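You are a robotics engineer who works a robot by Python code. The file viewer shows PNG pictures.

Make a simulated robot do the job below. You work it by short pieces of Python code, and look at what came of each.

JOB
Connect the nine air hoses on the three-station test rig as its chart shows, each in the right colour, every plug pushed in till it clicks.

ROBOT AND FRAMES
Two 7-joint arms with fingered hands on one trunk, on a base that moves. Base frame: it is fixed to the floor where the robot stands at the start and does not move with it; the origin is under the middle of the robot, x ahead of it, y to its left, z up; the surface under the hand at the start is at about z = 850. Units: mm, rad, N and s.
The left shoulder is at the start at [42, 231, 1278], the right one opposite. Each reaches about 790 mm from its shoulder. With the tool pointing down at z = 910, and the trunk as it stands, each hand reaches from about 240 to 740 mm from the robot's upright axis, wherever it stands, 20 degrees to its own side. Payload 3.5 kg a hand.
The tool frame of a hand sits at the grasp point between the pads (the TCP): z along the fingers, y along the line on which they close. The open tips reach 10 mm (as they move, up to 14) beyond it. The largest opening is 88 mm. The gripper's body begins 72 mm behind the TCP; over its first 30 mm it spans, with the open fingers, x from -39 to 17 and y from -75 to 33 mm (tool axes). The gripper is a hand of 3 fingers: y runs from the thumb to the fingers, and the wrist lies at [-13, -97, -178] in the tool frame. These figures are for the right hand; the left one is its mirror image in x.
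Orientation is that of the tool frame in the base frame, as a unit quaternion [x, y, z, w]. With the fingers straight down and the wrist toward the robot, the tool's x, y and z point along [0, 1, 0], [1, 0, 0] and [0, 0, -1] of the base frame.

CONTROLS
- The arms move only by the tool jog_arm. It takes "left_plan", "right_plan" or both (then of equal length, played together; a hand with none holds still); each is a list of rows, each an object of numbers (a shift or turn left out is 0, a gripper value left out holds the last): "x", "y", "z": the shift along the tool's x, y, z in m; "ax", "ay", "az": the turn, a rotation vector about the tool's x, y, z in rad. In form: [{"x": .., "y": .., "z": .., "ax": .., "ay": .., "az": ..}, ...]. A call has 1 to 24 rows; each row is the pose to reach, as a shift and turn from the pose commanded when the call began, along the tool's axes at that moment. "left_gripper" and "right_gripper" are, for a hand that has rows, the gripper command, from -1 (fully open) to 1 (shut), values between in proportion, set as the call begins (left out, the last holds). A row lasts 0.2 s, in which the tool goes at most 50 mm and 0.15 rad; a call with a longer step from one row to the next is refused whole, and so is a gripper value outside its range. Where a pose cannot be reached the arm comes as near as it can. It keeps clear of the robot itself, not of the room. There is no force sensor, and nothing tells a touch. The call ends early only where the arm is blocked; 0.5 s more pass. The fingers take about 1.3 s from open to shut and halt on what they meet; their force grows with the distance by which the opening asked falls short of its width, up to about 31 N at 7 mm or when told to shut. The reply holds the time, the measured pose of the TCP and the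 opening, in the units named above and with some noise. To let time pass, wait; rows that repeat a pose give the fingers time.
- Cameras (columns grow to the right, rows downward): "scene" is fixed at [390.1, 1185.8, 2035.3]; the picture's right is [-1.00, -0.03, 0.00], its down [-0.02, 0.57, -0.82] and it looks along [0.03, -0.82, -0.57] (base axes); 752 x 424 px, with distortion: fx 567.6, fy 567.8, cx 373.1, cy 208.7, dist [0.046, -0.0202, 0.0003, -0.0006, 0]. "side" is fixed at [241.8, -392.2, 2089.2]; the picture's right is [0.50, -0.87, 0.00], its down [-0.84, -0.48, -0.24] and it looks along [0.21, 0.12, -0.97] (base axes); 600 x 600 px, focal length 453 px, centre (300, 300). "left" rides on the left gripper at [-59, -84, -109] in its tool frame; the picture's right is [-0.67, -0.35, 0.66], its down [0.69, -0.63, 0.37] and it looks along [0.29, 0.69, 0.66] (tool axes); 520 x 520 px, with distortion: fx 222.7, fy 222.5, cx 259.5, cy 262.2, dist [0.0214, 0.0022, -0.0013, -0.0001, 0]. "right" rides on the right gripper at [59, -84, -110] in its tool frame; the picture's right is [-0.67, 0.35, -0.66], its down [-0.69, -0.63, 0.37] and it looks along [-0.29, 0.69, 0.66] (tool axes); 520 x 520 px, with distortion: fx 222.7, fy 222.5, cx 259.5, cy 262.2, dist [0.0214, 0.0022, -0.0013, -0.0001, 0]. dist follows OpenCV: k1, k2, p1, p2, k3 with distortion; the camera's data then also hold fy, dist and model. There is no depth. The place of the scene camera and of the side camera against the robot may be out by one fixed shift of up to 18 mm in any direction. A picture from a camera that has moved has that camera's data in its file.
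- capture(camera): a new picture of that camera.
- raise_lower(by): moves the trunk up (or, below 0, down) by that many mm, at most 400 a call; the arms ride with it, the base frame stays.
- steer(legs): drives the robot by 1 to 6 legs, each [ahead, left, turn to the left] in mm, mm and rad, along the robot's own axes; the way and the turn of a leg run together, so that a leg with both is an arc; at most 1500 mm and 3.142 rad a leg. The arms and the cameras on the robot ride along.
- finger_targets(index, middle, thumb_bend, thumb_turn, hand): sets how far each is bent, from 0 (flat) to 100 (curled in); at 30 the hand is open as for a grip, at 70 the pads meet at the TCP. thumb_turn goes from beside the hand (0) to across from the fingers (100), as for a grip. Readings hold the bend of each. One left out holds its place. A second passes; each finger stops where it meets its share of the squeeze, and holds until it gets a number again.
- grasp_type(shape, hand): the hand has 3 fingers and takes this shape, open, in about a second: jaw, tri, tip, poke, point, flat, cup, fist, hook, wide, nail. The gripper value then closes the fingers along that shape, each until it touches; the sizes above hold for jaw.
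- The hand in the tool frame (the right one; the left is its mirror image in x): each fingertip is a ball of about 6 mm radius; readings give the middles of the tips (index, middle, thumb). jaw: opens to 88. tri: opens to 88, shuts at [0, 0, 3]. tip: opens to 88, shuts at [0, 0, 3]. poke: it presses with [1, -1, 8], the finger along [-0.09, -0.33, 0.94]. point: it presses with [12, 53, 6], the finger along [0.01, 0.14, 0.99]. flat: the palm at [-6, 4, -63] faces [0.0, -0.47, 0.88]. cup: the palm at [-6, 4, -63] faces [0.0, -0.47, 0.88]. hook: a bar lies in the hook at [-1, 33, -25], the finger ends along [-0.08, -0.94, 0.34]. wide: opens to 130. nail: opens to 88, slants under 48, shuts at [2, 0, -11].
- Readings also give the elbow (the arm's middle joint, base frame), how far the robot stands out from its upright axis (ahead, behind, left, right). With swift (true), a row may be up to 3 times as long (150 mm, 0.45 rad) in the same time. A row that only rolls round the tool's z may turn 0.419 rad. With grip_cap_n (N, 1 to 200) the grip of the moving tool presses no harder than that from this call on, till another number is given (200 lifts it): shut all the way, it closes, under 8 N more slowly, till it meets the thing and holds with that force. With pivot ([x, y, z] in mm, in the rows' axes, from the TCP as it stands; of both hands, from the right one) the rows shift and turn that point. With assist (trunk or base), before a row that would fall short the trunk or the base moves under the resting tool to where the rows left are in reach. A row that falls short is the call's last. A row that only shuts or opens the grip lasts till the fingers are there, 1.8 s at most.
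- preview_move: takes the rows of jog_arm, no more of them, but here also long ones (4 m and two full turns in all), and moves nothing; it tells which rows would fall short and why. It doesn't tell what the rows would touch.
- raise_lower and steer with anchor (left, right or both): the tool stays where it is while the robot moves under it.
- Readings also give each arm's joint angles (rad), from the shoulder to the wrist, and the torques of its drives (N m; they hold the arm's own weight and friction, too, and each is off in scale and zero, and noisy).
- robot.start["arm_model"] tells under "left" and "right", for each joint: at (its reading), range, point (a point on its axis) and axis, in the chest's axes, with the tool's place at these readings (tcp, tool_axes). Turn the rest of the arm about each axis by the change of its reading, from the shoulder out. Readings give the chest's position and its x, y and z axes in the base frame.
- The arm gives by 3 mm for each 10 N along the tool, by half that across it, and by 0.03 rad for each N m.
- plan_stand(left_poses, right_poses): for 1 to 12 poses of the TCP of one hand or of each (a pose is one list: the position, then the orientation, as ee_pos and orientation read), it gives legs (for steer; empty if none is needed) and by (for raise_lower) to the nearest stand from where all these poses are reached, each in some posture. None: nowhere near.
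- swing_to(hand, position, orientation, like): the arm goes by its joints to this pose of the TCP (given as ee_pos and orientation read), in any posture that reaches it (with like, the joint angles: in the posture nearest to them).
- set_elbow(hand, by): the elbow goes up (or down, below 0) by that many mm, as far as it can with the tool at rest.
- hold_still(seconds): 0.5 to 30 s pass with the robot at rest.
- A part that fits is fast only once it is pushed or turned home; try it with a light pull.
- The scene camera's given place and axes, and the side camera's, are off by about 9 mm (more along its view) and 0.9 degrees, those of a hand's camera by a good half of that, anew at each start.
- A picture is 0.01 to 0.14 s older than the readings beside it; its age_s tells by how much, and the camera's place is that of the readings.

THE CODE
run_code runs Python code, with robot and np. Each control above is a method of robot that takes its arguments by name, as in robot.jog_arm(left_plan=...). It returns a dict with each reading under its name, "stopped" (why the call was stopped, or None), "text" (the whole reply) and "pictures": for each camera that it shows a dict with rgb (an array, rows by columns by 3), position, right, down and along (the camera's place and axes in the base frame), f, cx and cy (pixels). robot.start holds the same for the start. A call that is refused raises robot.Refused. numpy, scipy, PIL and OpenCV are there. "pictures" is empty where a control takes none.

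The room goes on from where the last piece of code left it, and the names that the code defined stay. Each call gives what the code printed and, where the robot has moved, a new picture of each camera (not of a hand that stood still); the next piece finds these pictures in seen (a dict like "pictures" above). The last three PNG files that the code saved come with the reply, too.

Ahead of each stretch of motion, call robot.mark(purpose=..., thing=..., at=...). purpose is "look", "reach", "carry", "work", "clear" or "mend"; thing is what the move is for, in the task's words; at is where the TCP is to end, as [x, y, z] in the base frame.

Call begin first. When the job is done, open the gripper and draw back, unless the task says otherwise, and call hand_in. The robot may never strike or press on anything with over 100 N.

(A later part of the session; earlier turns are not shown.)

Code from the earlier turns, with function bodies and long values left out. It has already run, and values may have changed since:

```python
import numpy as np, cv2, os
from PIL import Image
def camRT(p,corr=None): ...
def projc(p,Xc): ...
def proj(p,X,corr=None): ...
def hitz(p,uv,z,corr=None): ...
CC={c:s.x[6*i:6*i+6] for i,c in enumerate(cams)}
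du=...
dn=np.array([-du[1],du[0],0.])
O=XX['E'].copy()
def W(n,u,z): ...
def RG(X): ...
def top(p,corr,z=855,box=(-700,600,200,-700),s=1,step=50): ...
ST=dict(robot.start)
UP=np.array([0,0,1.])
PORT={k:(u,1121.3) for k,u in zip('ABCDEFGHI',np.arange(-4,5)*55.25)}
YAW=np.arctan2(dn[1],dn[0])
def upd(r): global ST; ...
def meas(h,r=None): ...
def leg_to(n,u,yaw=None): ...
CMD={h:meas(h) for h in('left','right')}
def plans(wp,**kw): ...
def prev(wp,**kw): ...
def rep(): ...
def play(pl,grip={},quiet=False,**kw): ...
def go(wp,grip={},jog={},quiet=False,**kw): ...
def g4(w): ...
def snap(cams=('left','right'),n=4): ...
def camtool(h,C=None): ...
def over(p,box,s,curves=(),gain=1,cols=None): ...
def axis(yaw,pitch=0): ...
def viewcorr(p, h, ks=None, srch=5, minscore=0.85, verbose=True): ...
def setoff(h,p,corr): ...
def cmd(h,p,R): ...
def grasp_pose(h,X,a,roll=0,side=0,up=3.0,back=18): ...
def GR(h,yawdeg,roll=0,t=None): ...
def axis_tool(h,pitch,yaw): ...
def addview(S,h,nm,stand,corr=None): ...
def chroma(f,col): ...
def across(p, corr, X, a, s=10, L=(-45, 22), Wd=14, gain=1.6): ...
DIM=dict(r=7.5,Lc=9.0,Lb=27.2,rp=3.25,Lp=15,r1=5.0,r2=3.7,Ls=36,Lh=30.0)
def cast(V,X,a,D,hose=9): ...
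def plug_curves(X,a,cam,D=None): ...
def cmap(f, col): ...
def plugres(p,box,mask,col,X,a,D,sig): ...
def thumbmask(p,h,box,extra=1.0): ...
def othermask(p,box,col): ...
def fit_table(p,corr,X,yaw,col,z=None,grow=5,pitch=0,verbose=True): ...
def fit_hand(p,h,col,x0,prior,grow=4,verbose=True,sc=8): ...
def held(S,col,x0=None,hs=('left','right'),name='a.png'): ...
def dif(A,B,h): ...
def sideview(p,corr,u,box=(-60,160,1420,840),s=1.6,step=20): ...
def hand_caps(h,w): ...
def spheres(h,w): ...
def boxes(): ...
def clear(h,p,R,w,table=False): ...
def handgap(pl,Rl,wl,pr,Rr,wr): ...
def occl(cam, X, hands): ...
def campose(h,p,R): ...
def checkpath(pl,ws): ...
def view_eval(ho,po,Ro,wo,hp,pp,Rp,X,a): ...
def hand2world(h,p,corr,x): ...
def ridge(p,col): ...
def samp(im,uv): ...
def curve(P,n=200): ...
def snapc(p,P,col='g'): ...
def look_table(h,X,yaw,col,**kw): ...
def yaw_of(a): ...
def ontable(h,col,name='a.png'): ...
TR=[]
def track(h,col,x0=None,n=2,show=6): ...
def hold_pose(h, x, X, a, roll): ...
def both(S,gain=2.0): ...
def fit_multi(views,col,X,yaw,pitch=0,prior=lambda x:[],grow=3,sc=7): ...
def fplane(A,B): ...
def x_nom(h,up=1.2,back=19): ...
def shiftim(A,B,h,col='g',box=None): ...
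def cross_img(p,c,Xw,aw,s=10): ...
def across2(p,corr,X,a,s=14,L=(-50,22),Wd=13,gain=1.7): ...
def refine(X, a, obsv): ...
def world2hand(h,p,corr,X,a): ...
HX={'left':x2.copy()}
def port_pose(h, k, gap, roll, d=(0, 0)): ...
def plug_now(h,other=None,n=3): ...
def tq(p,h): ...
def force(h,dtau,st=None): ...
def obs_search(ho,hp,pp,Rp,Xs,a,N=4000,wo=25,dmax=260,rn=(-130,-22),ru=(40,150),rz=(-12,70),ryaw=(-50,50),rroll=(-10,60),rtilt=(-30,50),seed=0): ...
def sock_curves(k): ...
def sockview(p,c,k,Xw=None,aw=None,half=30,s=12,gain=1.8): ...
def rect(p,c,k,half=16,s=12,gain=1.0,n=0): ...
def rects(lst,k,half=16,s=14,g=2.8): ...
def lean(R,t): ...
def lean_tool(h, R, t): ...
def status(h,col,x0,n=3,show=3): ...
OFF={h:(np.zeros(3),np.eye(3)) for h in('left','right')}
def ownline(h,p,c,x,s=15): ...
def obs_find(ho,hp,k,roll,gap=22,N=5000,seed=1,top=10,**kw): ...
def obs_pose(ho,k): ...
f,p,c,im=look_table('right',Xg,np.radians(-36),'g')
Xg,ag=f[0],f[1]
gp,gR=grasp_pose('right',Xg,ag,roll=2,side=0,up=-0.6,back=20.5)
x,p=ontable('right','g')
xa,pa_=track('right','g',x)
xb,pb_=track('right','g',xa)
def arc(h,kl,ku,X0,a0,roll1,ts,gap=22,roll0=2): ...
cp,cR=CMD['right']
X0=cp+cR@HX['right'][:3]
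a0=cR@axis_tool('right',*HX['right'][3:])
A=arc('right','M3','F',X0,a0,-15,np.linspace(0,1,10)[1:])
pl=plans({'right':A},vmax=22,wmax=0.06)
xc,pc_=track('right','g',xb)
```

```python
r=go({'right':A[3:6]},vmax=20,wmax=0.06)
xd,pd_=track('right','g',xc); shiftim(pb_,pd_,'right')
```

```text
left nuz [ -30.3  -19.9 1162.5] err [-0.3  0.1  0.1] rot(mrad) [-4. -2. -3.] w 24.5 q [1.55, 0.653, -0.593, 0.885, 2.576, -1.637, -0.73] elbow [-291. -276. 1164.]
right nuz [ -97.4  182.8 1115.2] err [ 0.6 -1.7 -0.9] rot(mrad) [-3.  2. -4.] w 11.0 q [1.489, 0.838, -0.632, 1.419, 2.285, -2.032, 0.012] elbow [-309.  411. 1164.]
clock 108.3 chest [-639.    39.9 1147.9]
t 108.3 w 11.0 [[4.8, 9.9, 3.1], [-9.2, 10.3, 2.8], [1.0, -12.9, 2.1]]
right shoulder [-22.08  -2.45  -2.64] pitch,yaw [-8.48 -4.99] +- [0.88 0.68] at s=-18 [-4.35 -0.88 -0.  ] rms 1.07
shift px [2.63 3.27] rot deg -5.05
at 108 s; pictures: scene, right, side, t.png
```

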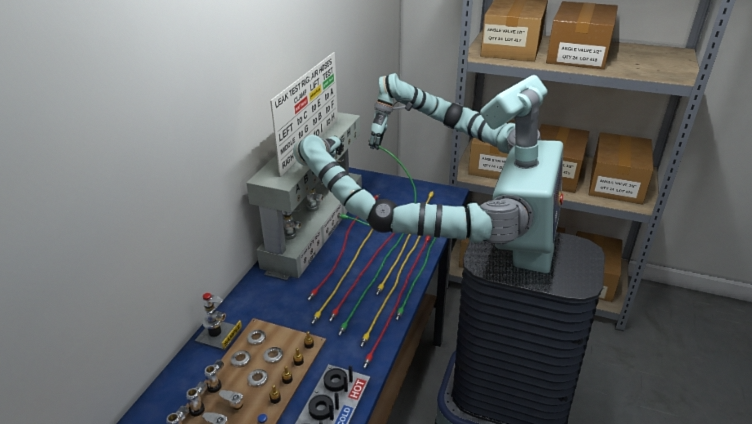

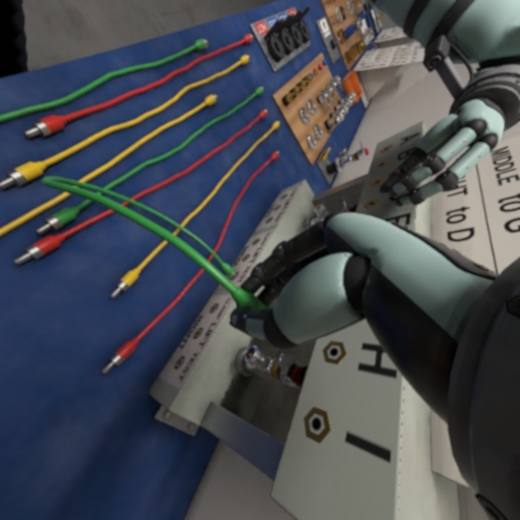

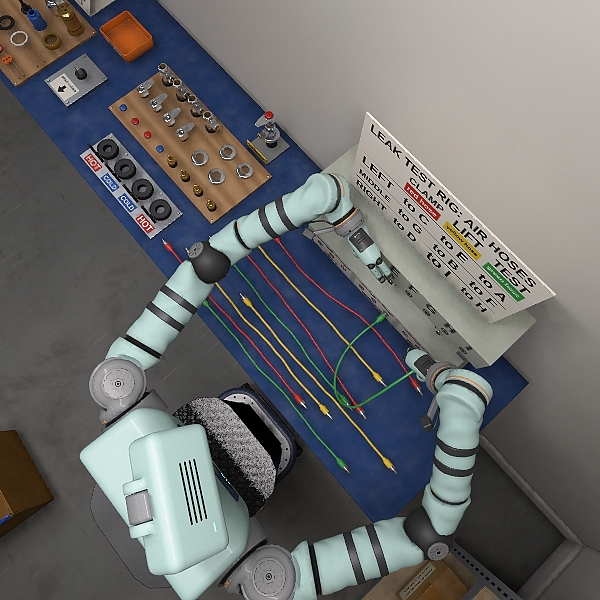

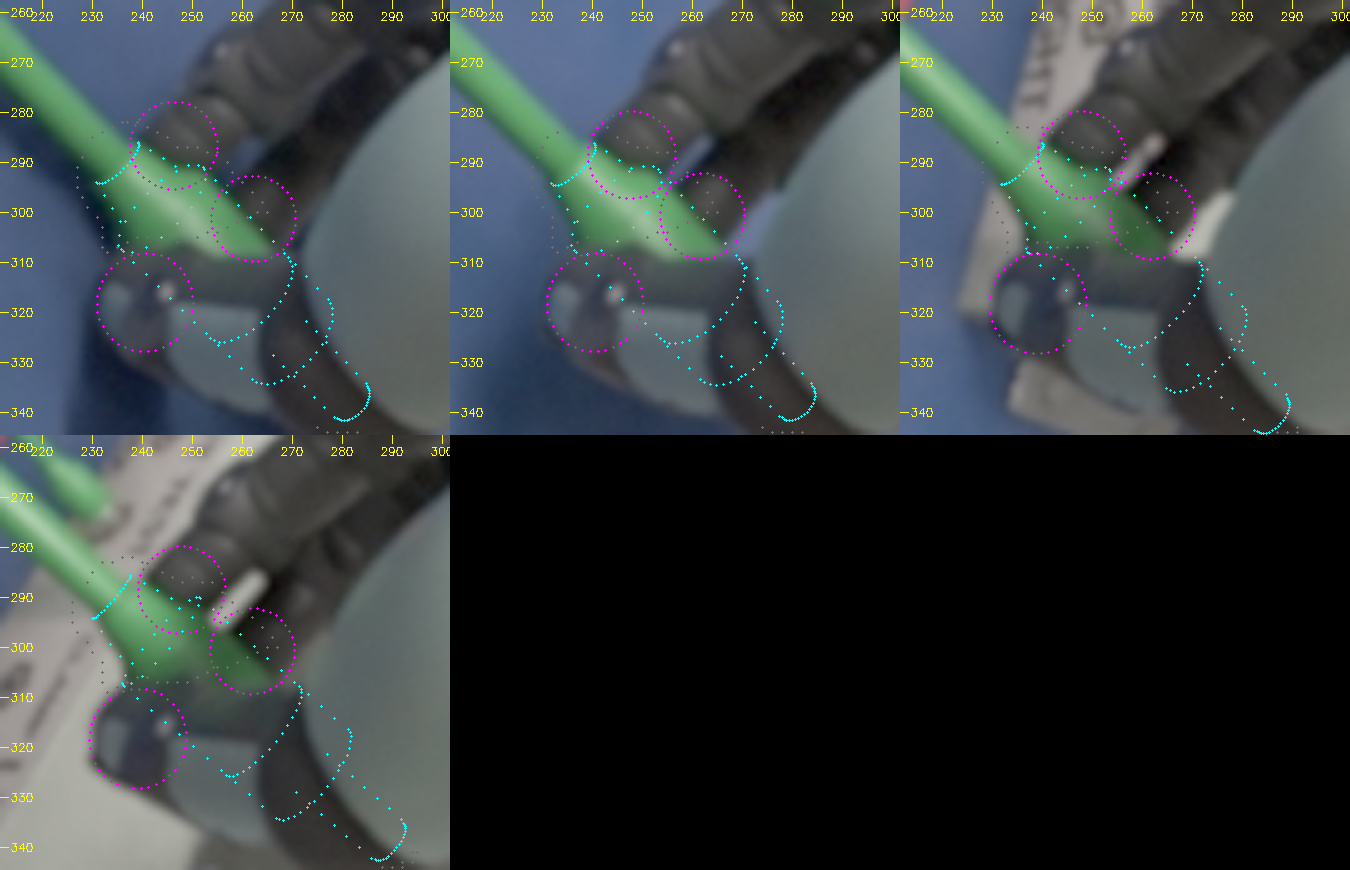

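```python
S=snap(('left','right'),10); cl,_=viewcorr(S['left'],'left'); cr,_=viewcorr(S['right'],'right')
Xw,aw=hand2world('right',S['right'],cr,HX['right'])
q=proj(S['left'],Xw-15*aw,cl).round().astype(int); print(q)
A1=over(S['left'],(q[0]-35,q[1]-35,q[0]+35,q[1]+35),10,gain=1.8)
B1=over(S['right'],(215,265,285,335),10,gain=2.2); B0=over(pb_,(215,265,285,335),10,gain=2.0)
Image.fromarray(np.hstack([B0,B1])).save('a.png'); Image.fromarray(np.hstack([A1,cv2.resize(S['left']['rgb'],(700,700))])).save('b.png')
```

```text
left sock {'D': 0.87, 'F': 0.95, 'H': 0.95, 'I': 0.93} shift [ 0.81 -0.1  -0.1 ] [ 1.35 -3.07 -0.34] res 1.7
right sock {'A': 0.92, 'D': 0.89, 'H': 0.96, 'I': 0.96, 'L1': 0.9, 'L2': 0.91, 'L3': 0.93, 'M1': 0.94, 'M2': 0.93, 'R1': 0.95, 'R2': 0.94, 'R3': 0.94} shift [-0.47 -1.24 -0.58] [-1.47  0.36 -0.46] res 3.5
[309 213]
at 108 s; pictures: a.png, b.png
```

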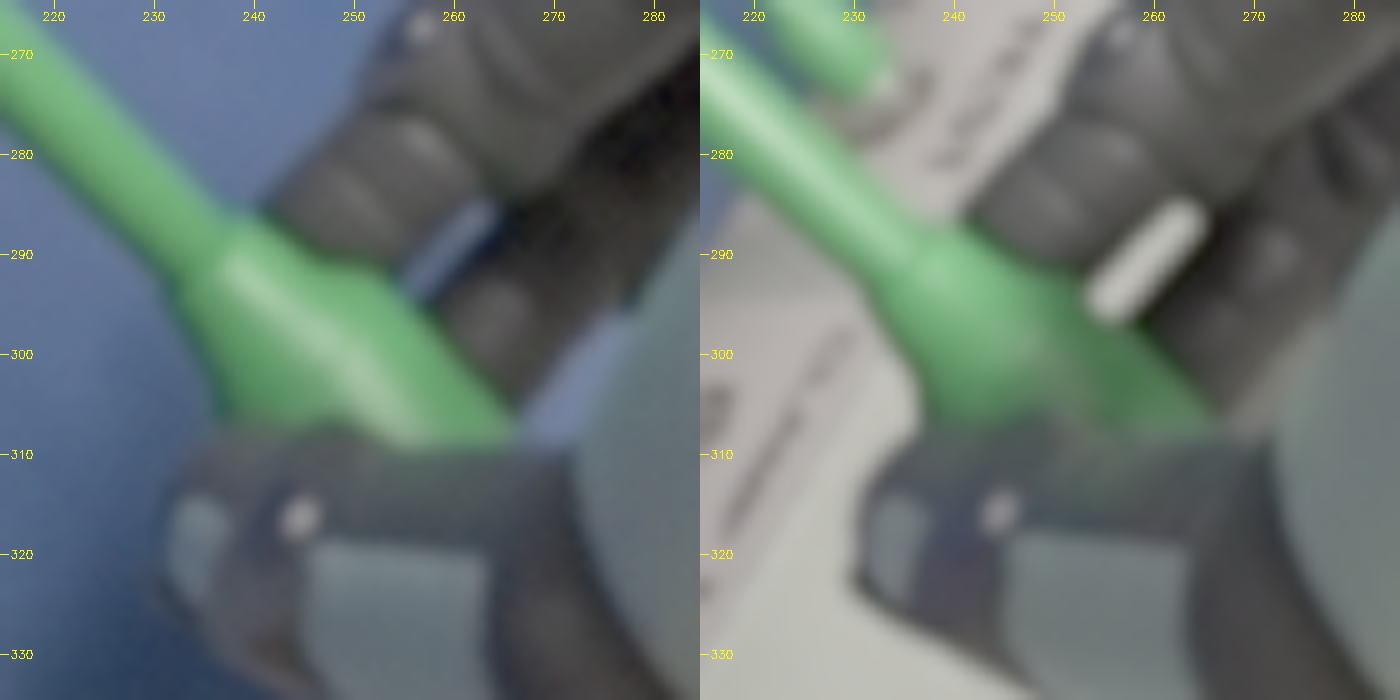

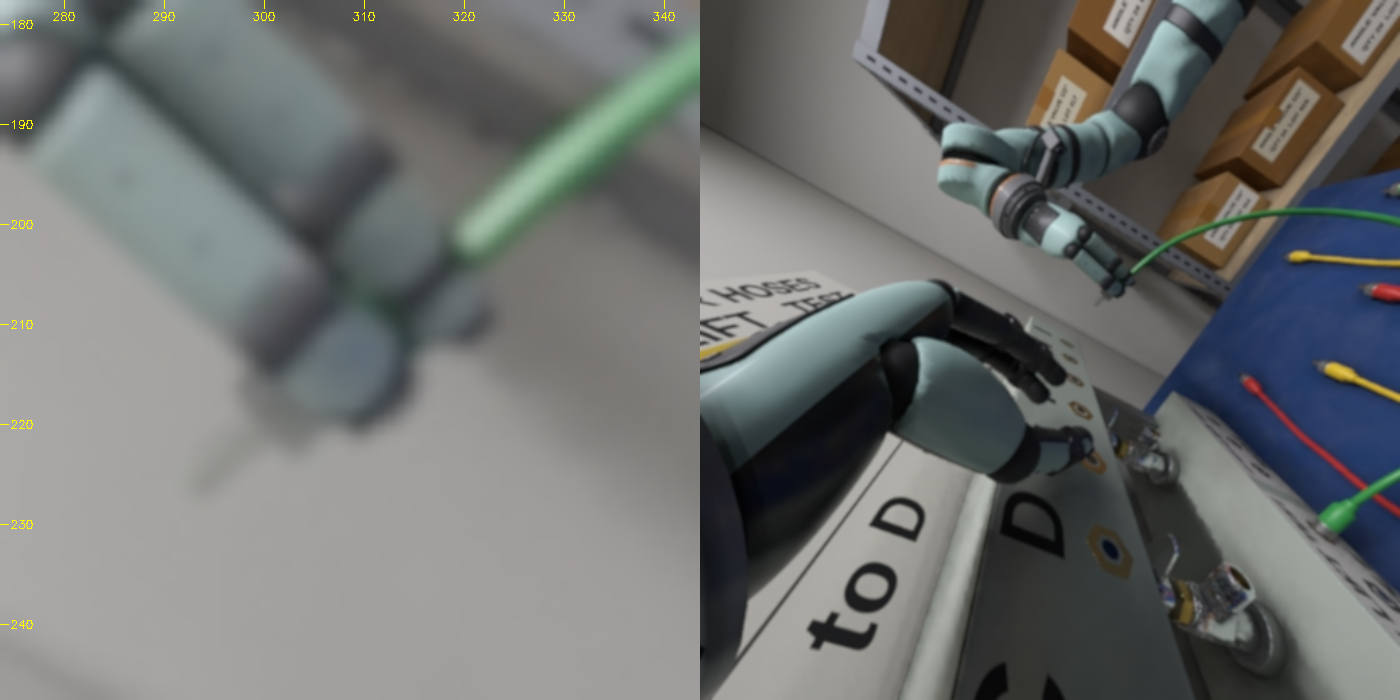

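```python
o=obs_find('left','right','F',-12,N=3000,rn=(-45,-24),ru=(75,115),rz=(-5,45),ryaw=(-22,0),rroll=(20,45),rtilt=(8,24))
```

```text
221 [ -26.  -25. 1152.  -19.   32.   21.] 0.98 5.0 {'oc': array([13.4,  9.7,  4.7, -1.5, -5.6, -1.8]), 'uv': array([291., 286.]), 'd': 226, 'elev': 14, 'behind': 14, 'clr': (14.3, 'beam', 't'), 'gap': 17}
221 [ -28.  -24. 1151.  -18.   35.   20.] 0.98 3.3 {'oc': array([14.8,  9.4,  4.3, -1.7, -5.5, -1.4]), 'uv': array([292., 289.]), 'd': 225, 'elev': 13, 'behind': 15, 'clr': (15.9, 'beam', 'w'), 'gap': 17}
222 [ -24.  -29. 1150.  -11.   30.   16.] 0.99 1.7 {'oc': array([10.4,  8.3,  3.4, -2.5, -5.6, -1.2]), 'uv': array([287., 274.]), 'd': 228, 'elev': 16, 'behind': 16, 'clr': (12.0, 'beam', 'f'), 'gap': 19}
222 [ -31.  -26. 1149.   -7.   35.   13.] 0.98 6.1 {'oc': array([12.2,  7.4,  2.7, -3.2, -4.7, -0.3]), 'uv': array([290., 283.]), 'd': 226, 'elev': 14, 'behind': 19, 'clr': (17.9, 'beam', 'f'), 'gap': 18}
222 [ -28.  -26. 1153.  -17.   31.   17.] 0.99 3.3 {'oc': array([11. ,  9.4,  4.4, -1.7, -5.3, -2. ]), 'uv': array([287., 287.]), 'd': 228, 'elev': 16, 'behind': 14, 'clr': (16.4, 'beam', 't'), 'gap': 17}
222 [ -34.  -26. 1146.   -9.   32.   12.] 0.99 2.4 {'oc': array([ 6. ,  7.6,  2.7, -3.1, -5.3, -0.6]), 'uv': array([280., 284.]), 'd': 227, 'elev': 15, 'behind': 18, 'clr': (21.2, 'beam', 'f'), 'gap': 17}
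222 [ -31.  -25. 1153.  -13.   38.   16.] 0.98 2.7 {'oc': array([14.3,  8.7,  3.7, -2.2, -5.3, -0.9]), 'uv': array([294., 292.]), 'd': 226, 'elev': 13, 'behind': 16, 'clr': (14.3, 'beam', 'w'), 'gap': 17}
222 [ -26.  -28. 1144.   -5.   36.   16.] 0.97 2.6 {'oc': array([12.4,  7. ,  2.2, -3.4, -4.1,  0.4]), 'uv': array([293., 272.]), 'd': 223, 'elev': 12, 'behind': 20, 'clr': (12.5, 'beam', 'f'), 'gap': 20}
223 [ -32.  -26. 1142.  -14.   33.   17.] 0.98 3.0 {'oc': array([ 5. ,  6.6,  3.8, -2.1, -5.2, -0.9]), 'uv': array([279., 285.]), 'd': 226, 'elev': 12, 'behind': 16, 'clr': (14.5, 'beam', 'w'), 'gap': 20}
223 [ -28.  -28. 1139.  -13.   34.   18.] 0.97 2.9 {'oc': array([ 6.2,  8.9,  3.9, -1.8, -4.7, -0.5]), 'uv': array([282., 278.]), 'd': 225, 'elev': 10, 'behind': 16, 'clr': (9.8, 'beam', 'w'), 'gap': 23}
at 108 s; pictures: none, as the robot has not moved
```

```python
A2=arc('right','M3','F',X0,a0,-12,[7/9,8/9,1])
po,Ro=W(-31,-29,1151),GR('left',-12,34,15)
pl=plans({'right':A2,'left':[(po,Ro)]},vmax=18,wmax=0.055); checkpath(pl,{'left':24,'right':10})
r=play(pl)
S=snap(('left','right'),10); cl,ol=viewcorr(S['left'],'left'); cr,or_=viewcorr(S['right'],'right'); setoff('right',S['right'],cr)
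Xw,aw=hand2world('right',S['right'],cr,HX['right']); print('tip',RG(Xw+15*aw))
def ownview(h,p,x,box=None,s=10,gain=2.1):
    Rt,tt=camtool(h); cs=projc(p,plug_curves((x[:3]-tt)@Rt,axis_tool(h,x[3],x[4])@Rt,np.zeros(3),DIM))
    return over(p,box or ((215,265,285,335) if h=='right' else (235,265,305,335)),s,[cs],gain,[(0,255,255)])
Image.fromarray(np.hstack([ownview('right',pb_,HX['right']),ownview('right',S['right'],HX['right'])])).save('a.png')
Image.fromarray(across2(S['left'],cl,Xw,aw,s=14,L=(-55,50),Wd=16)).save('b.png')
```

```text
right least clearance ((37.1, 'beam', 'p'), 9) of 10
left least clearance ((17.7, 'beam', 'f'), 0) of 10
hand gap 20.3
left nuz [ -30.9  -27.8 1149.3] err [ 0.1  1.2 -1.7] rot(mrad) [-3. -0.  3.] w 24.5 q [1.45, 0.576, -0.37, 0.859, 2.52, -1.738, -0.724] elbow [-292. -265. 1132.]
right nuz [ -57.6   51.9 1124.7] err [ 2.1 -2.5  0.9] rot(mrad) [-3. -3. -2.] w 10.9 q [1.869, 0.311, -0.747, 0.503, 2.302, -2.147, -0.229] elbow [-290.  224. 1227.]
clock 111.8 chest [-640.1   39.8 1150.4]
left sock {'F': 0.85, 'R1': 0.92, 'R2': 0.87, 'R3': 0.89} shift [ 0.32 -0.72  0.7 ] [ 1.14 -0.32 -2.28] res 0.4
right sock {'L1': 0.87, 'M2': 0.87, 'R1': 0.94, 'R2': 0.93, 'R3': 0.93} shift [-0.06 -0.21 -0.12] [-1.69 -1.07  0.5 ] res 1.0
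right actual [ -57.97   51.52 1124.68] off [ 1.78 -2.86  0.84] [-3.78  0.56 -2.93]
tip [ -20.22   52.25 1123.3 ]
at 112 s; pictures: scene, right, left, side, a.png, b.png
```

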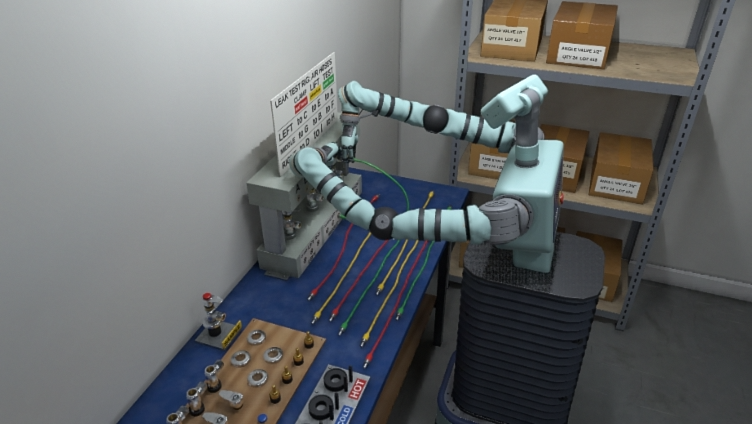

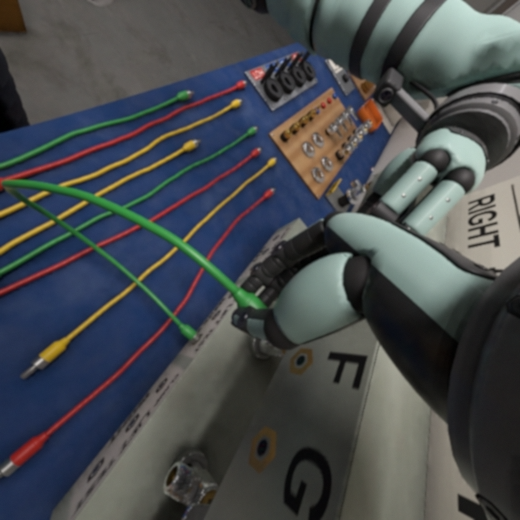

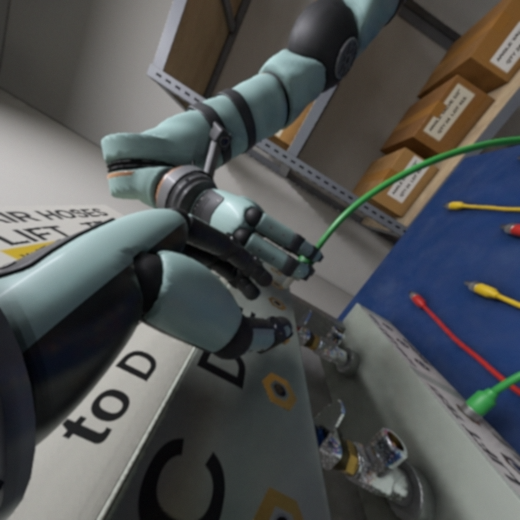

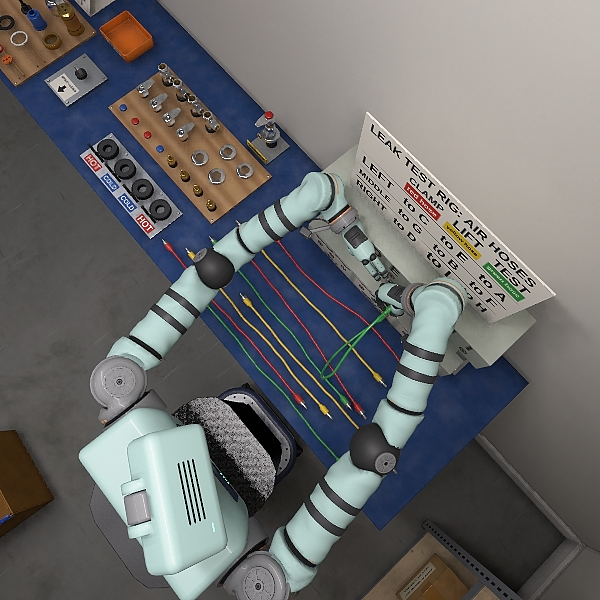

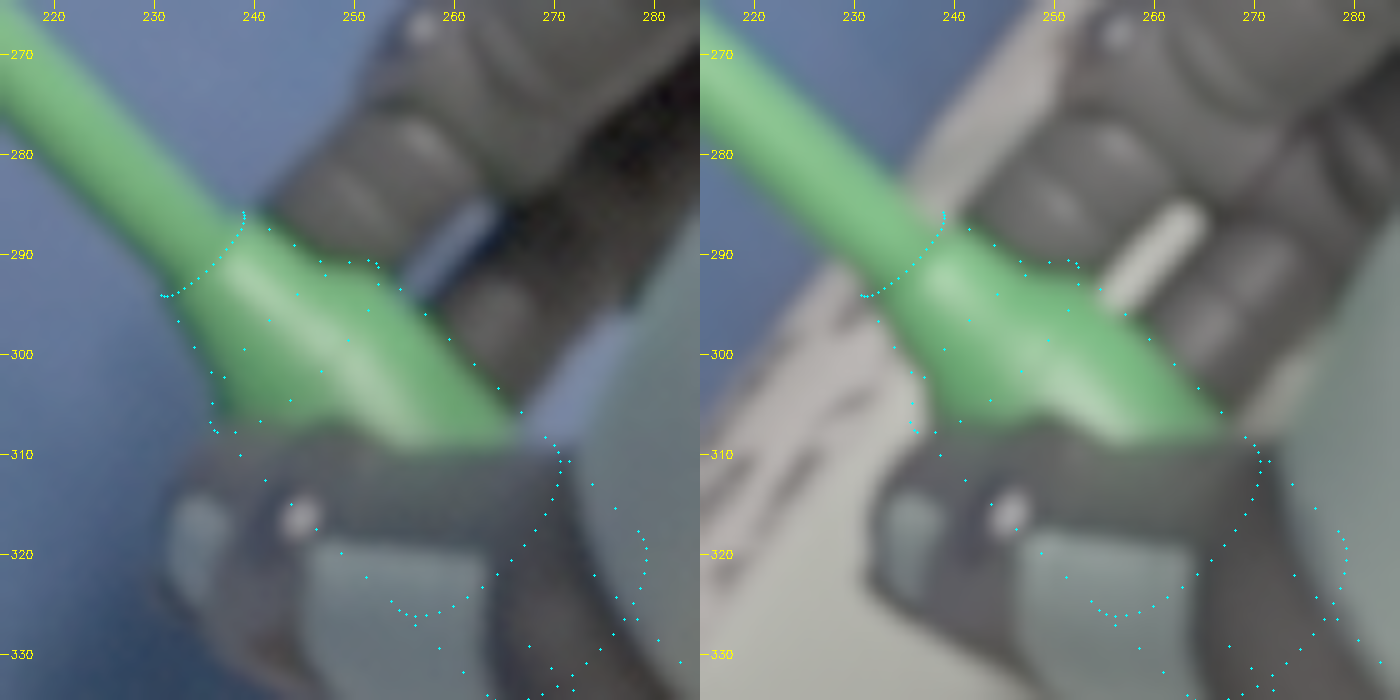

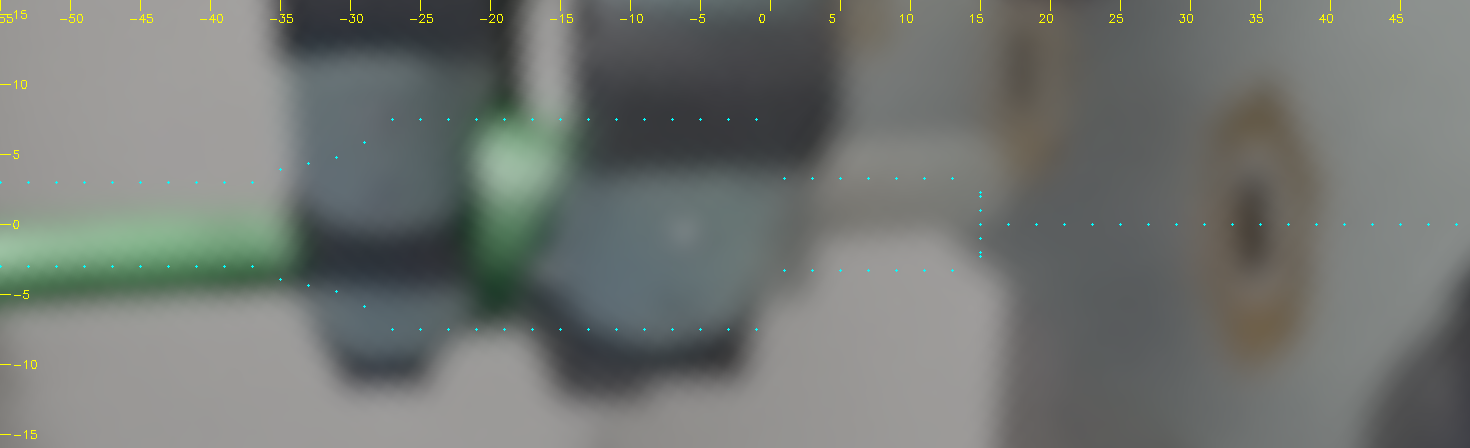

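```python
def perp(p,c,X,a):
    e=np.cross(a,camRT(p,c)[1]-X); return e/np.linalg.norm(e)
def ownfit(h,p,col,x0,sc=5):
    pr=lambda x:[(x[1]-18*np.sin(x[4])-(x0[1]-18*np.sin(x0[4])))/0.1,(x[4]-x0[4])/0.003]
    return fit_hand(p,h,col,x0,pr,sc=sc)
def combine(h,ho,S,c,co,Xw,aw,lst,xo,k=None,hexB=None):
    # lst: offsets read in the cross picture made with Xw,aw; xo: own camera's fit
    if hexB is not None:
        e=perp(S[ho],co,Xw,aw); tc=camRT(S[ho],co)[1]; P=W(0,*PORT[k]); w=np.cross(e,aw); lam=((Xw-tc)@w)/((P-tc)@w); Bp=(tc+lam*(P-tc)-Xw)@e
        print('socket predicted',Bp.round(2),'seen',hexB); lst=[(s,B-(hexB-Bp)) for s,B in lst]
    Xo,ao=hand2world(h,S[h],c,xo); eo=perp(S[h],c,Xw,aw); to=camRT(S[h],c)[1]; w=np.cross(eo,aw); lo=[]
    for s in(-30,-10,10):
        P=Xo+s*ao; Q=to+((Xw-to)@w)/((P-to)@w)*(P-to); lo.append(((Q-Xw)@aw,(Q-Xw)@eo))
    X2,a2=refine(Xw,aw,[(S[ho],co,lst),(S[h],c,lo)]); x=world2hand(h,S[h],c,X2,a2)
    print('own offs',np.round(lo,2).tolist(),'HX',x[:3].round(2),np.degrees(x[3:]).round(1),'tip',RG(X2+15*a2).round(2),'axis',np.degrees(RG(O+a2)[1:]).round(1)); return x,X2,a2
xo,im=ownfit('right',S['right'],'g',HX['right']); xo2,_=ownfit('right',pb_,'g',HX['right'])
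x,X2,a2=combine('right','left',S,cr,cl,Xw,aw,[(-36,-1.6),(-18,0.5),(10,2.7)],xo,'F',-0.2)
xo,im=ownfit('right',S['right'],'g',x,sc=8)
x,X2,a2=combine('right','left',S,cr,cl,Xw,aw,[(-36,-1.6),(-18,0.5),(10,2.7)],xo,'F',-0.2)
Image.fromarray(im).save('a.png'); Image.fromarray(across2(S['left'],cl,X2,a2,s=14,L=(-55,50),Wd=16)).save('b.png')
HX['right']=x
pin,Rin=port_pose('right','F',-20,-12); print(clear('right',pin,Rin,9)[:2],clear('right',pin,lean_tool('right',Rin,10),9)[:2])
prev({'right':[cmd('right',*port_pose('right','F',10,-12)),cmd('right',*port_pose('right','F',-5,-12)),cmd('right',pin,lean_tool('right',Rin,10))]},vmax=4,wmax=0.04)
```

```text
right shoulder [-24.66  -1.43   1.69] pitch,yaw [ 0.87 -3.11] +- [0.54 0.17] at s=-18 [-6.69 -0.45  1.41] rms 0.79
right shoulder [-23.08  -1.53   2.26] pitch,yaw [ 2.28 -3.08] +- [0.55 0.17] at s=-18 [-5.12 -0.56  1.54] rms 0.69
socket predicted -0.17 seen -0.2
own offs [[-28.02, -0.35], [-8.12, -0.13], [11.73, 0.08]] HX [-22.64  -2.64  -0.08] [-4.  -6.8] tip [ -20.3    53.78 1126.31] axis [3.  4.7]
right shoulder [-24.67  -2.59   0.61] pitch,yaw [-3.06 -6.73] +- [0.6  0.17] at s=-18 [-6.82 -0.48  1.56] rms 0.75
socket predicted -0.17 seen -0.2
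own offs [[-28.24, -0.35], [-7.7, 0.05], [13.31, 0.46]] HX [-22.63  -2.86   0.04] [-3.8 -7.2] tip [ -20.3    54.14 1126.21] axis [3.5 4.6]
[(-5.0, 'chart', 'w'), (-4.7, 'beam', 'f')] [(3.8, 'beam', 'f'), (25.9, 'chart', 'w')]
14 right hand would fall short: row 2, 3, 4, 5, 6, 7, 8, 9, 10, 11, 12, 13, 14 (row 2: the arm is stretched; short by 3.0 mm and 0.035 rad; no clear posture reaches the last pose from here; it does with the base 100.0 mm ahead and 0.0 to the left; it does with the tool turned by [0.297, -0.419, 0.105] rad about the base axes; with assist the robot looks for a place from which the rows are in reach)
right fingertips at the last pose, as now bent (base frame): [[552.0, -470.0, 1117.0], [567.0, -472.0, 1118.0], [553.0, -490.0, 1122.0]]
at 112 s; pictures: scene, side, a.png, b.png
```

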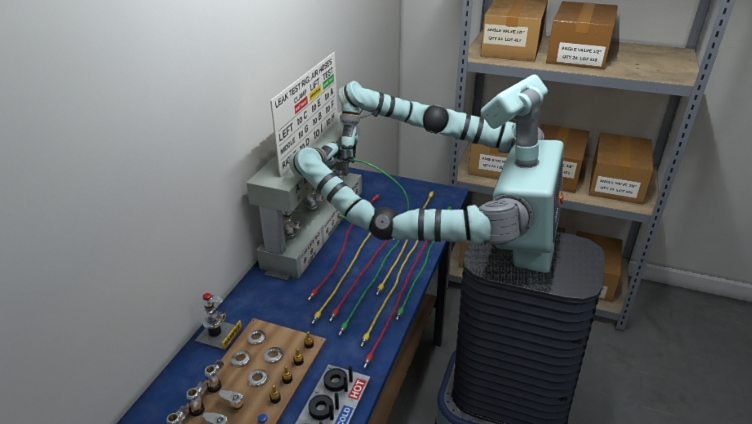

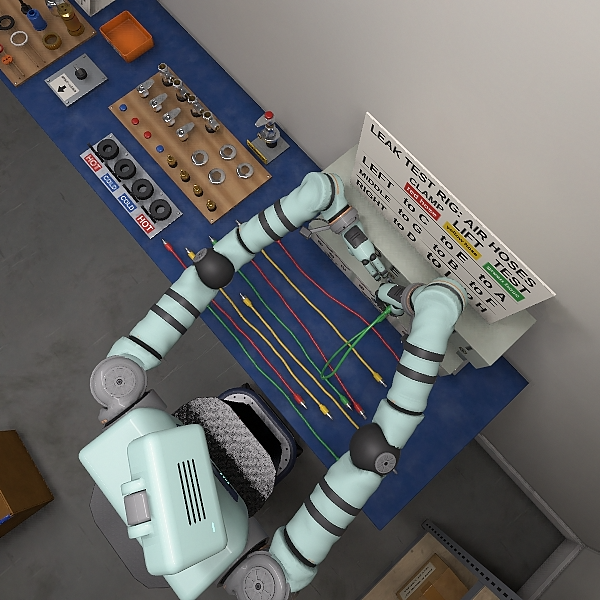

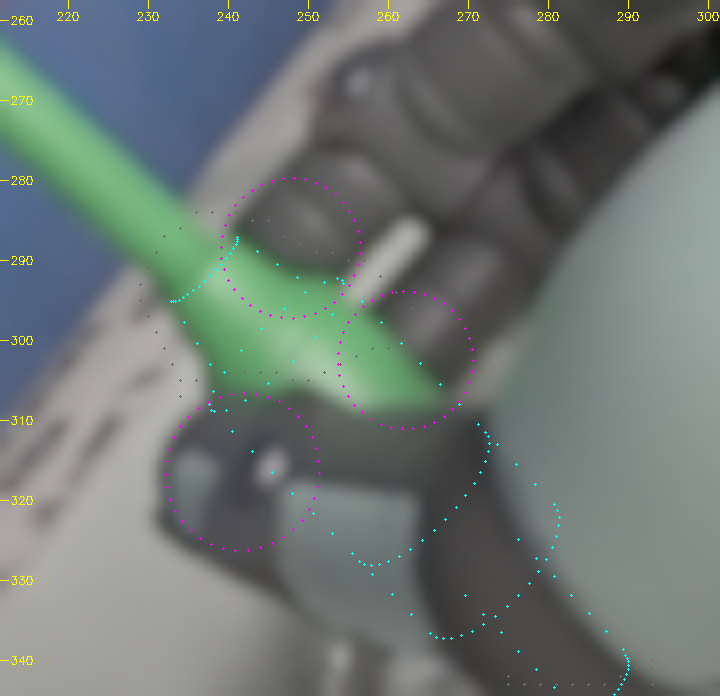

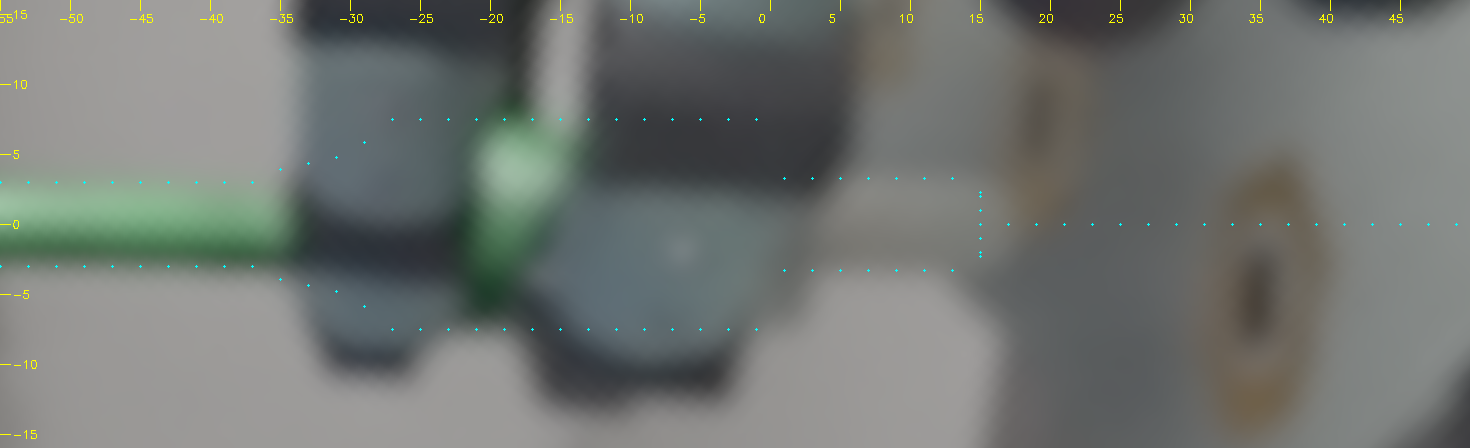

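```python
HX['right'][0]=-24.4
def ppose(h,k,gap,roll,pitch=0,yaw=0,d=(0,0)):
    u,z=PORT[k]; a=axis(np.radians(yaw),np.radians(pitch)); return hold_pose(h,HX[h],W(-gap,u+d[0],z+d[1])-15*a,a,roll)
def leanpose(h,pose,t,s=-16):
    p,R=pose; q=HX[h][:3]+s*axis_tool(h,*HX[h][3:]); R2=lean_tool(h,R,t); return p+R@q-R2@q,R2
for ro in(8,14):
    w=[ppose('right','F',18,ro,3),ppose('right','F',3,ro,3),ppose('right','F',-5,ro,2),leanpose('right',ppose('right','F',-12,ro,0),7),leanpose('right',ppose('right','F',-21,ro,0),12)]
    print([clear('right',*q,9)[0] for q in w],[round(handgap(*CMD['left'],24,*q,9)) for q in w])
    prev({'right':[cmd('right',*q) for q in w]},vmax=4,wmax=0.05)
```

```text
[(37.5, 'beam', 'p'), (23.8, 'beam', 'f'), (15.0, 'beam', 'f'), (12.4, 'beam', 'f'), (4.9, 'beam', 'f')] [37, 36, 35, 36, 37]
19 right hand would fall short: row 13, 14, 15 (row 13: the arm is stretched; short by 3.0 mm and 0.0 rad; another posture of the arm reaches the last pose; with assist the robot looks for a place from which the rows are in reach)
right fingertips at the last pose, as now bent (base frame): [[552.0, -469.0, 1118.0], [566.0, -472.0, 1120.0], [552.0, -490.0, 1117.0]]
[(34.4, 'beam', 'w'), (24.0, 'beam', 'f'), (15.1, 'beam', 'f'), (12.4, 'beam', 'f'), (4.9, 'beam', 'f')] [40, 39, 38, 39, 40]
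21 every row is in reach
right fingertips at the last pose, as now bent (base frame): [[552.0, -468.0, 1119.0], [566.0, -472.0, 1122.0], [552.0, -490.0, 1116.0]]
at 112 s; pictures: scene, side
```

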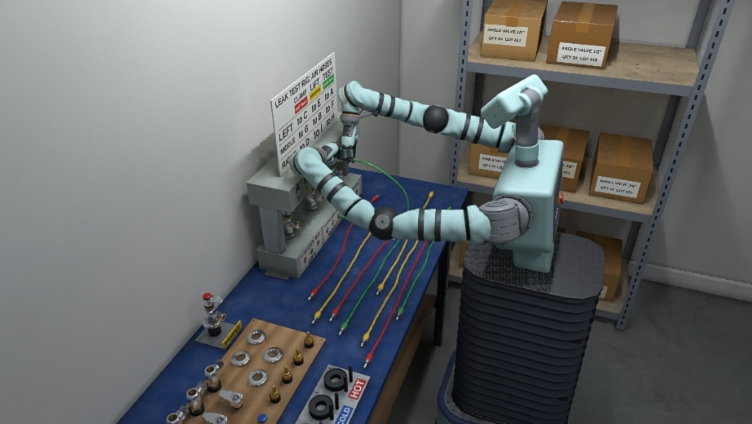

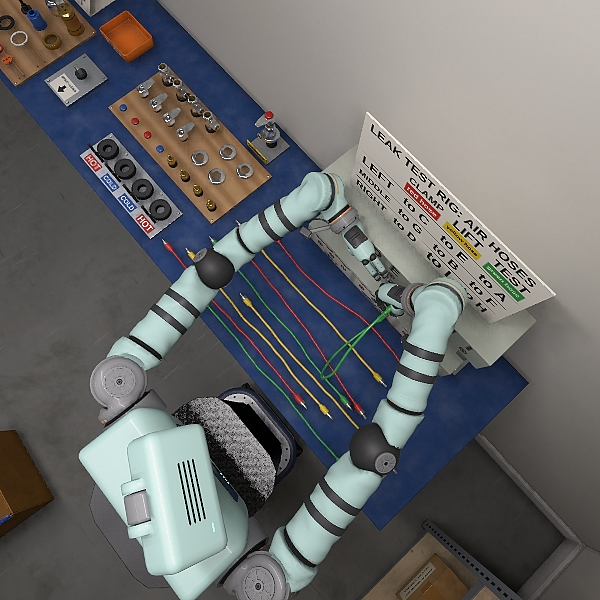

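```python
S2=snap(('side','scene'),4)
A=top(S2['side'],CC['side'],250,(-350,450,-150,-900),1,50); B=over(S2['scene'],(380,200,680,424),3,gain=1.8)
H=max(A.shape[0],B.shape[0]); pad=lambda I:np.vstack([I,np.zeros((H-I.shape[0],I.shape[1],3),np.uint8)])
Image.fromarray(np.hstack([pad((255*(A/255)**0.6).astype(np.uint8)),pad(B)])).save('a.png'); print(robot.start['stands out'],ST['stands out'])
```

```text
[523.0, 230.0, 299.0, 599.0] [687.0, 249.0, 380.0, 302.0]
at 112 s; pictures: a.png
```

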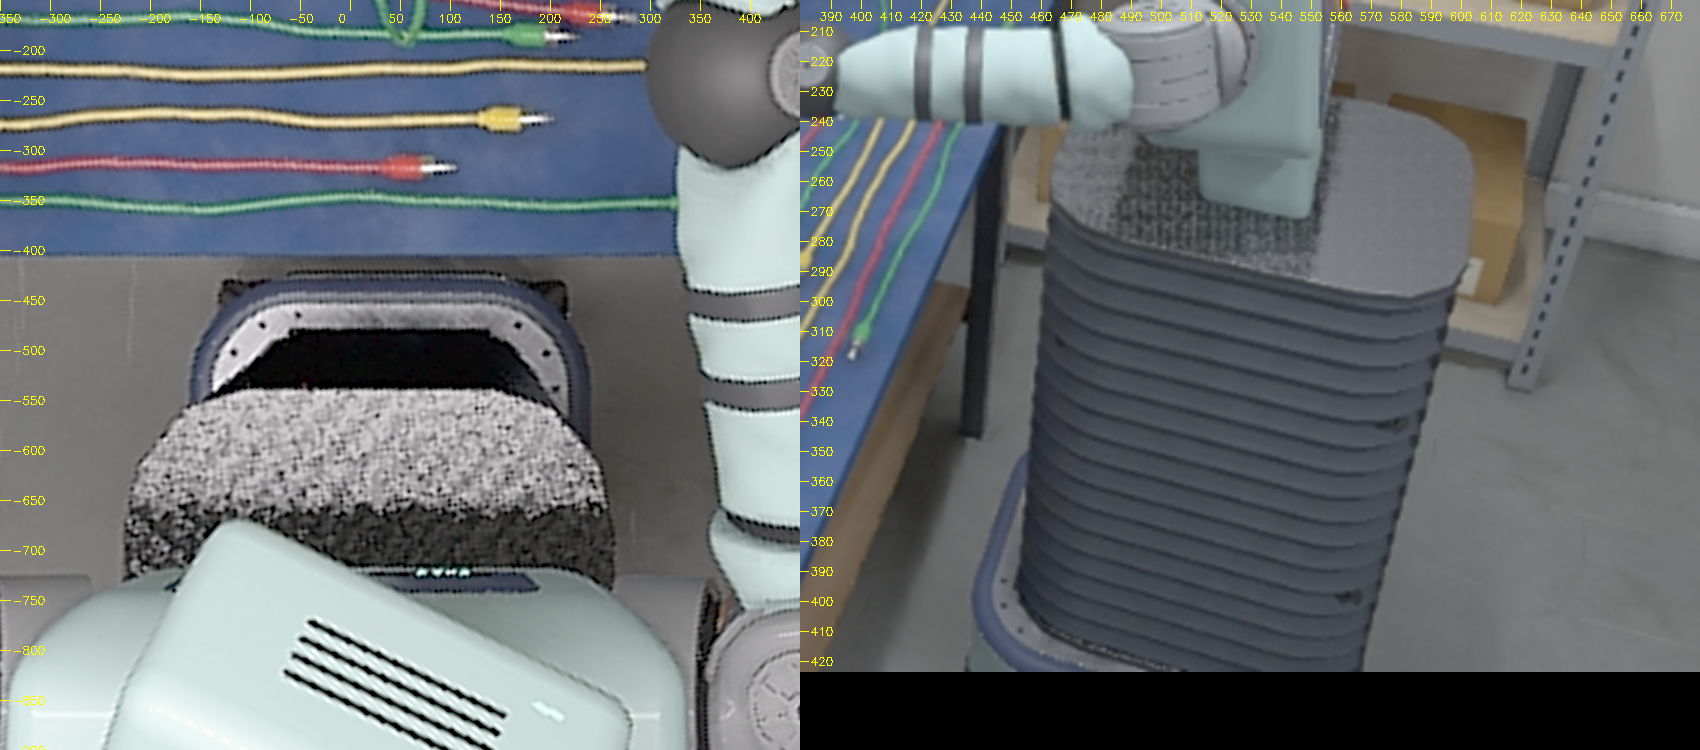

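```python
sc=S2['scene']; cs=CC['scene']
for uv in[(433.5,345),(440,345.5)]: print('foot',RG(hitz(sc,np.array(uv,float),0,cs)).round())
for z in(150,200,250,300):
    print(z,[RG(hitz(sc,np.array(uv,float),z,cs)).round()[:2].tolist() for uv in[(435,295),(435,306),(410,355),(385,420),(437,400),(454,352)]])
for z in(850,900,950): print('bellows',z,RG(hitz(sc,np.array((463,262.)),z,cs)).round(),RG(hitz(S2['side'],proj(S2['side'],W(-540,40,250),CC['side']),z,CC['side'])).round())
Image.fromarray(over(sc,(350,230,490,424),6,gain=2.2)).save('a.png')
```

```text
foot [-302.  381.    0.]
foot [-331.  389.   -0.]
150 [[-253.0, 554.0], [-274.0, 481.0], [-254.0, 156.0], [-261.0, -181.0], [-422.0, -25.0], [-425.0, 238.0]]
200 [[-266.0, 501.0], [-285.0, 430.0], [-266.0, 113.0], [-273.0, -215.0], [-430.0, -63.0], [-433.0, 192.0]]
250 [[-278.0, 447.0], [-297.0, 378.0], [-278.0, 70.0], [-285.0, -249.0], [-437.0, -101.0], [-441.0, 147.0]]
300 [[-290.0, 394.0], [-309.0, 326.0], [-290.0, 27.0], [-297.0, -283.0], [-445.0, -139.0], [-448.0, 102.0]]
bellows 850 [-468.  -12.  850.] [-475.   52.  850.]
bellows 900 [-478.  -74.  900.] [-470.   53.  900.]
bellows 950 [-489. -135.  950.] [-464.   54.  950.]
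at 112 s; pictures: a.png
```

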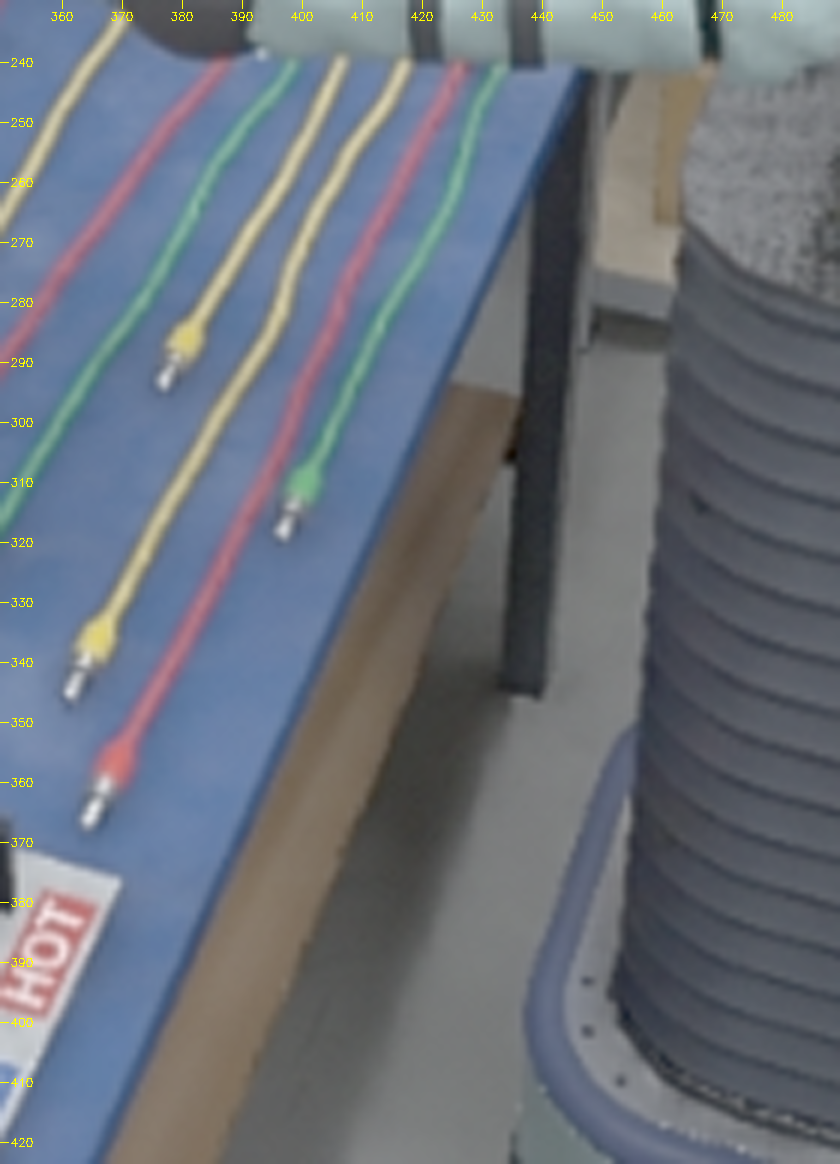

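```python
leg=leg_to(-609,35); print(leg)
robot.mark(purpose='carry',thing='green hose, second plug, to port F',at=[float(v) for v in port_pose('right','F',20,0)[0]])
r=upd(robot.steer(legs=[leg],anchor='both')); print(r['text'][:600])
old=dict(CMD)
for h in('left','right'): CMD[h]=meas(h); print(h,RG(CMD[h][0]),RG(O+CMD[h][0]-old[h][0]))
x_,y_,th=ST['robot x, y, heading']; print(RG(np.array([x_,y_,0])),th,YAW); rep()
```

```text
[46.804023843260076, 8.25837198001348, -0.004093711576104719]
clock: 114.0
left_ee_pos: [570.3, -395.9, 1150.0]
left_orientation: [0.924, -0.217, 0.043, 0.313]
left_width: 24.5
left_shape: jaw
left_bend: [59.0, 59.0, 59.0, 100.0]
left_fingertips: [[-5.1, 17.4, 3.0], [8.5, 17.6, 2.4], [-0.4, -19.7, 2.0]]
left_joint angles: [1.3, 0.656, -0.356, 1.236, 2.466, -1.602, -0.59]
left_joint torques: [13.39, 4.19, 6.06, 2.45, 0.53, 0.39, -0.02]
left_elbow: [445.5, -57.3, 1100.7]
right_ee_pos: [517.8, -462.5, 1123.8]
right_orientation: [0.137, 0.985, -0.105, -0.02]
right_width: 11.8
right_shape: jaw
right_bend: [68.0, 68.0, 64.0, 100.0]
right_fingertips: [[4.8, 9.9
left [ -32.18  -26.67 1150.  ] [-1.18  2.33 -1.  ]
right [ -60.18   53.38 1123.8 ] [-0.43 -1.01 -0.04]
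[-612.29   34.85    0.  ] -0.334 -0.33109371157610473
left nuz [ -32.2  -26.7 1150. ] err [0. 0. 0.] rot(mrad) [0. 0. 0.] w 24.5 q [1.3, 0.656, -0.356, 1.236, 2.466, -1.602, -0.59] elbow [-260. -306. 1101.]
right nuz [ -60.2   53.4 1123.8] err [0. 0. 0.] rot(mrad) [0. 0. 0.] w 11.8 q [1.717, 0.496, -0.763, 1.044, 2.389, -2.133, 0.066] elbow [-241.  288. 1197.]
clock 114.0 chest [-594.9   32.3 1150.6]
at 114 s; pictures: scene, side
```

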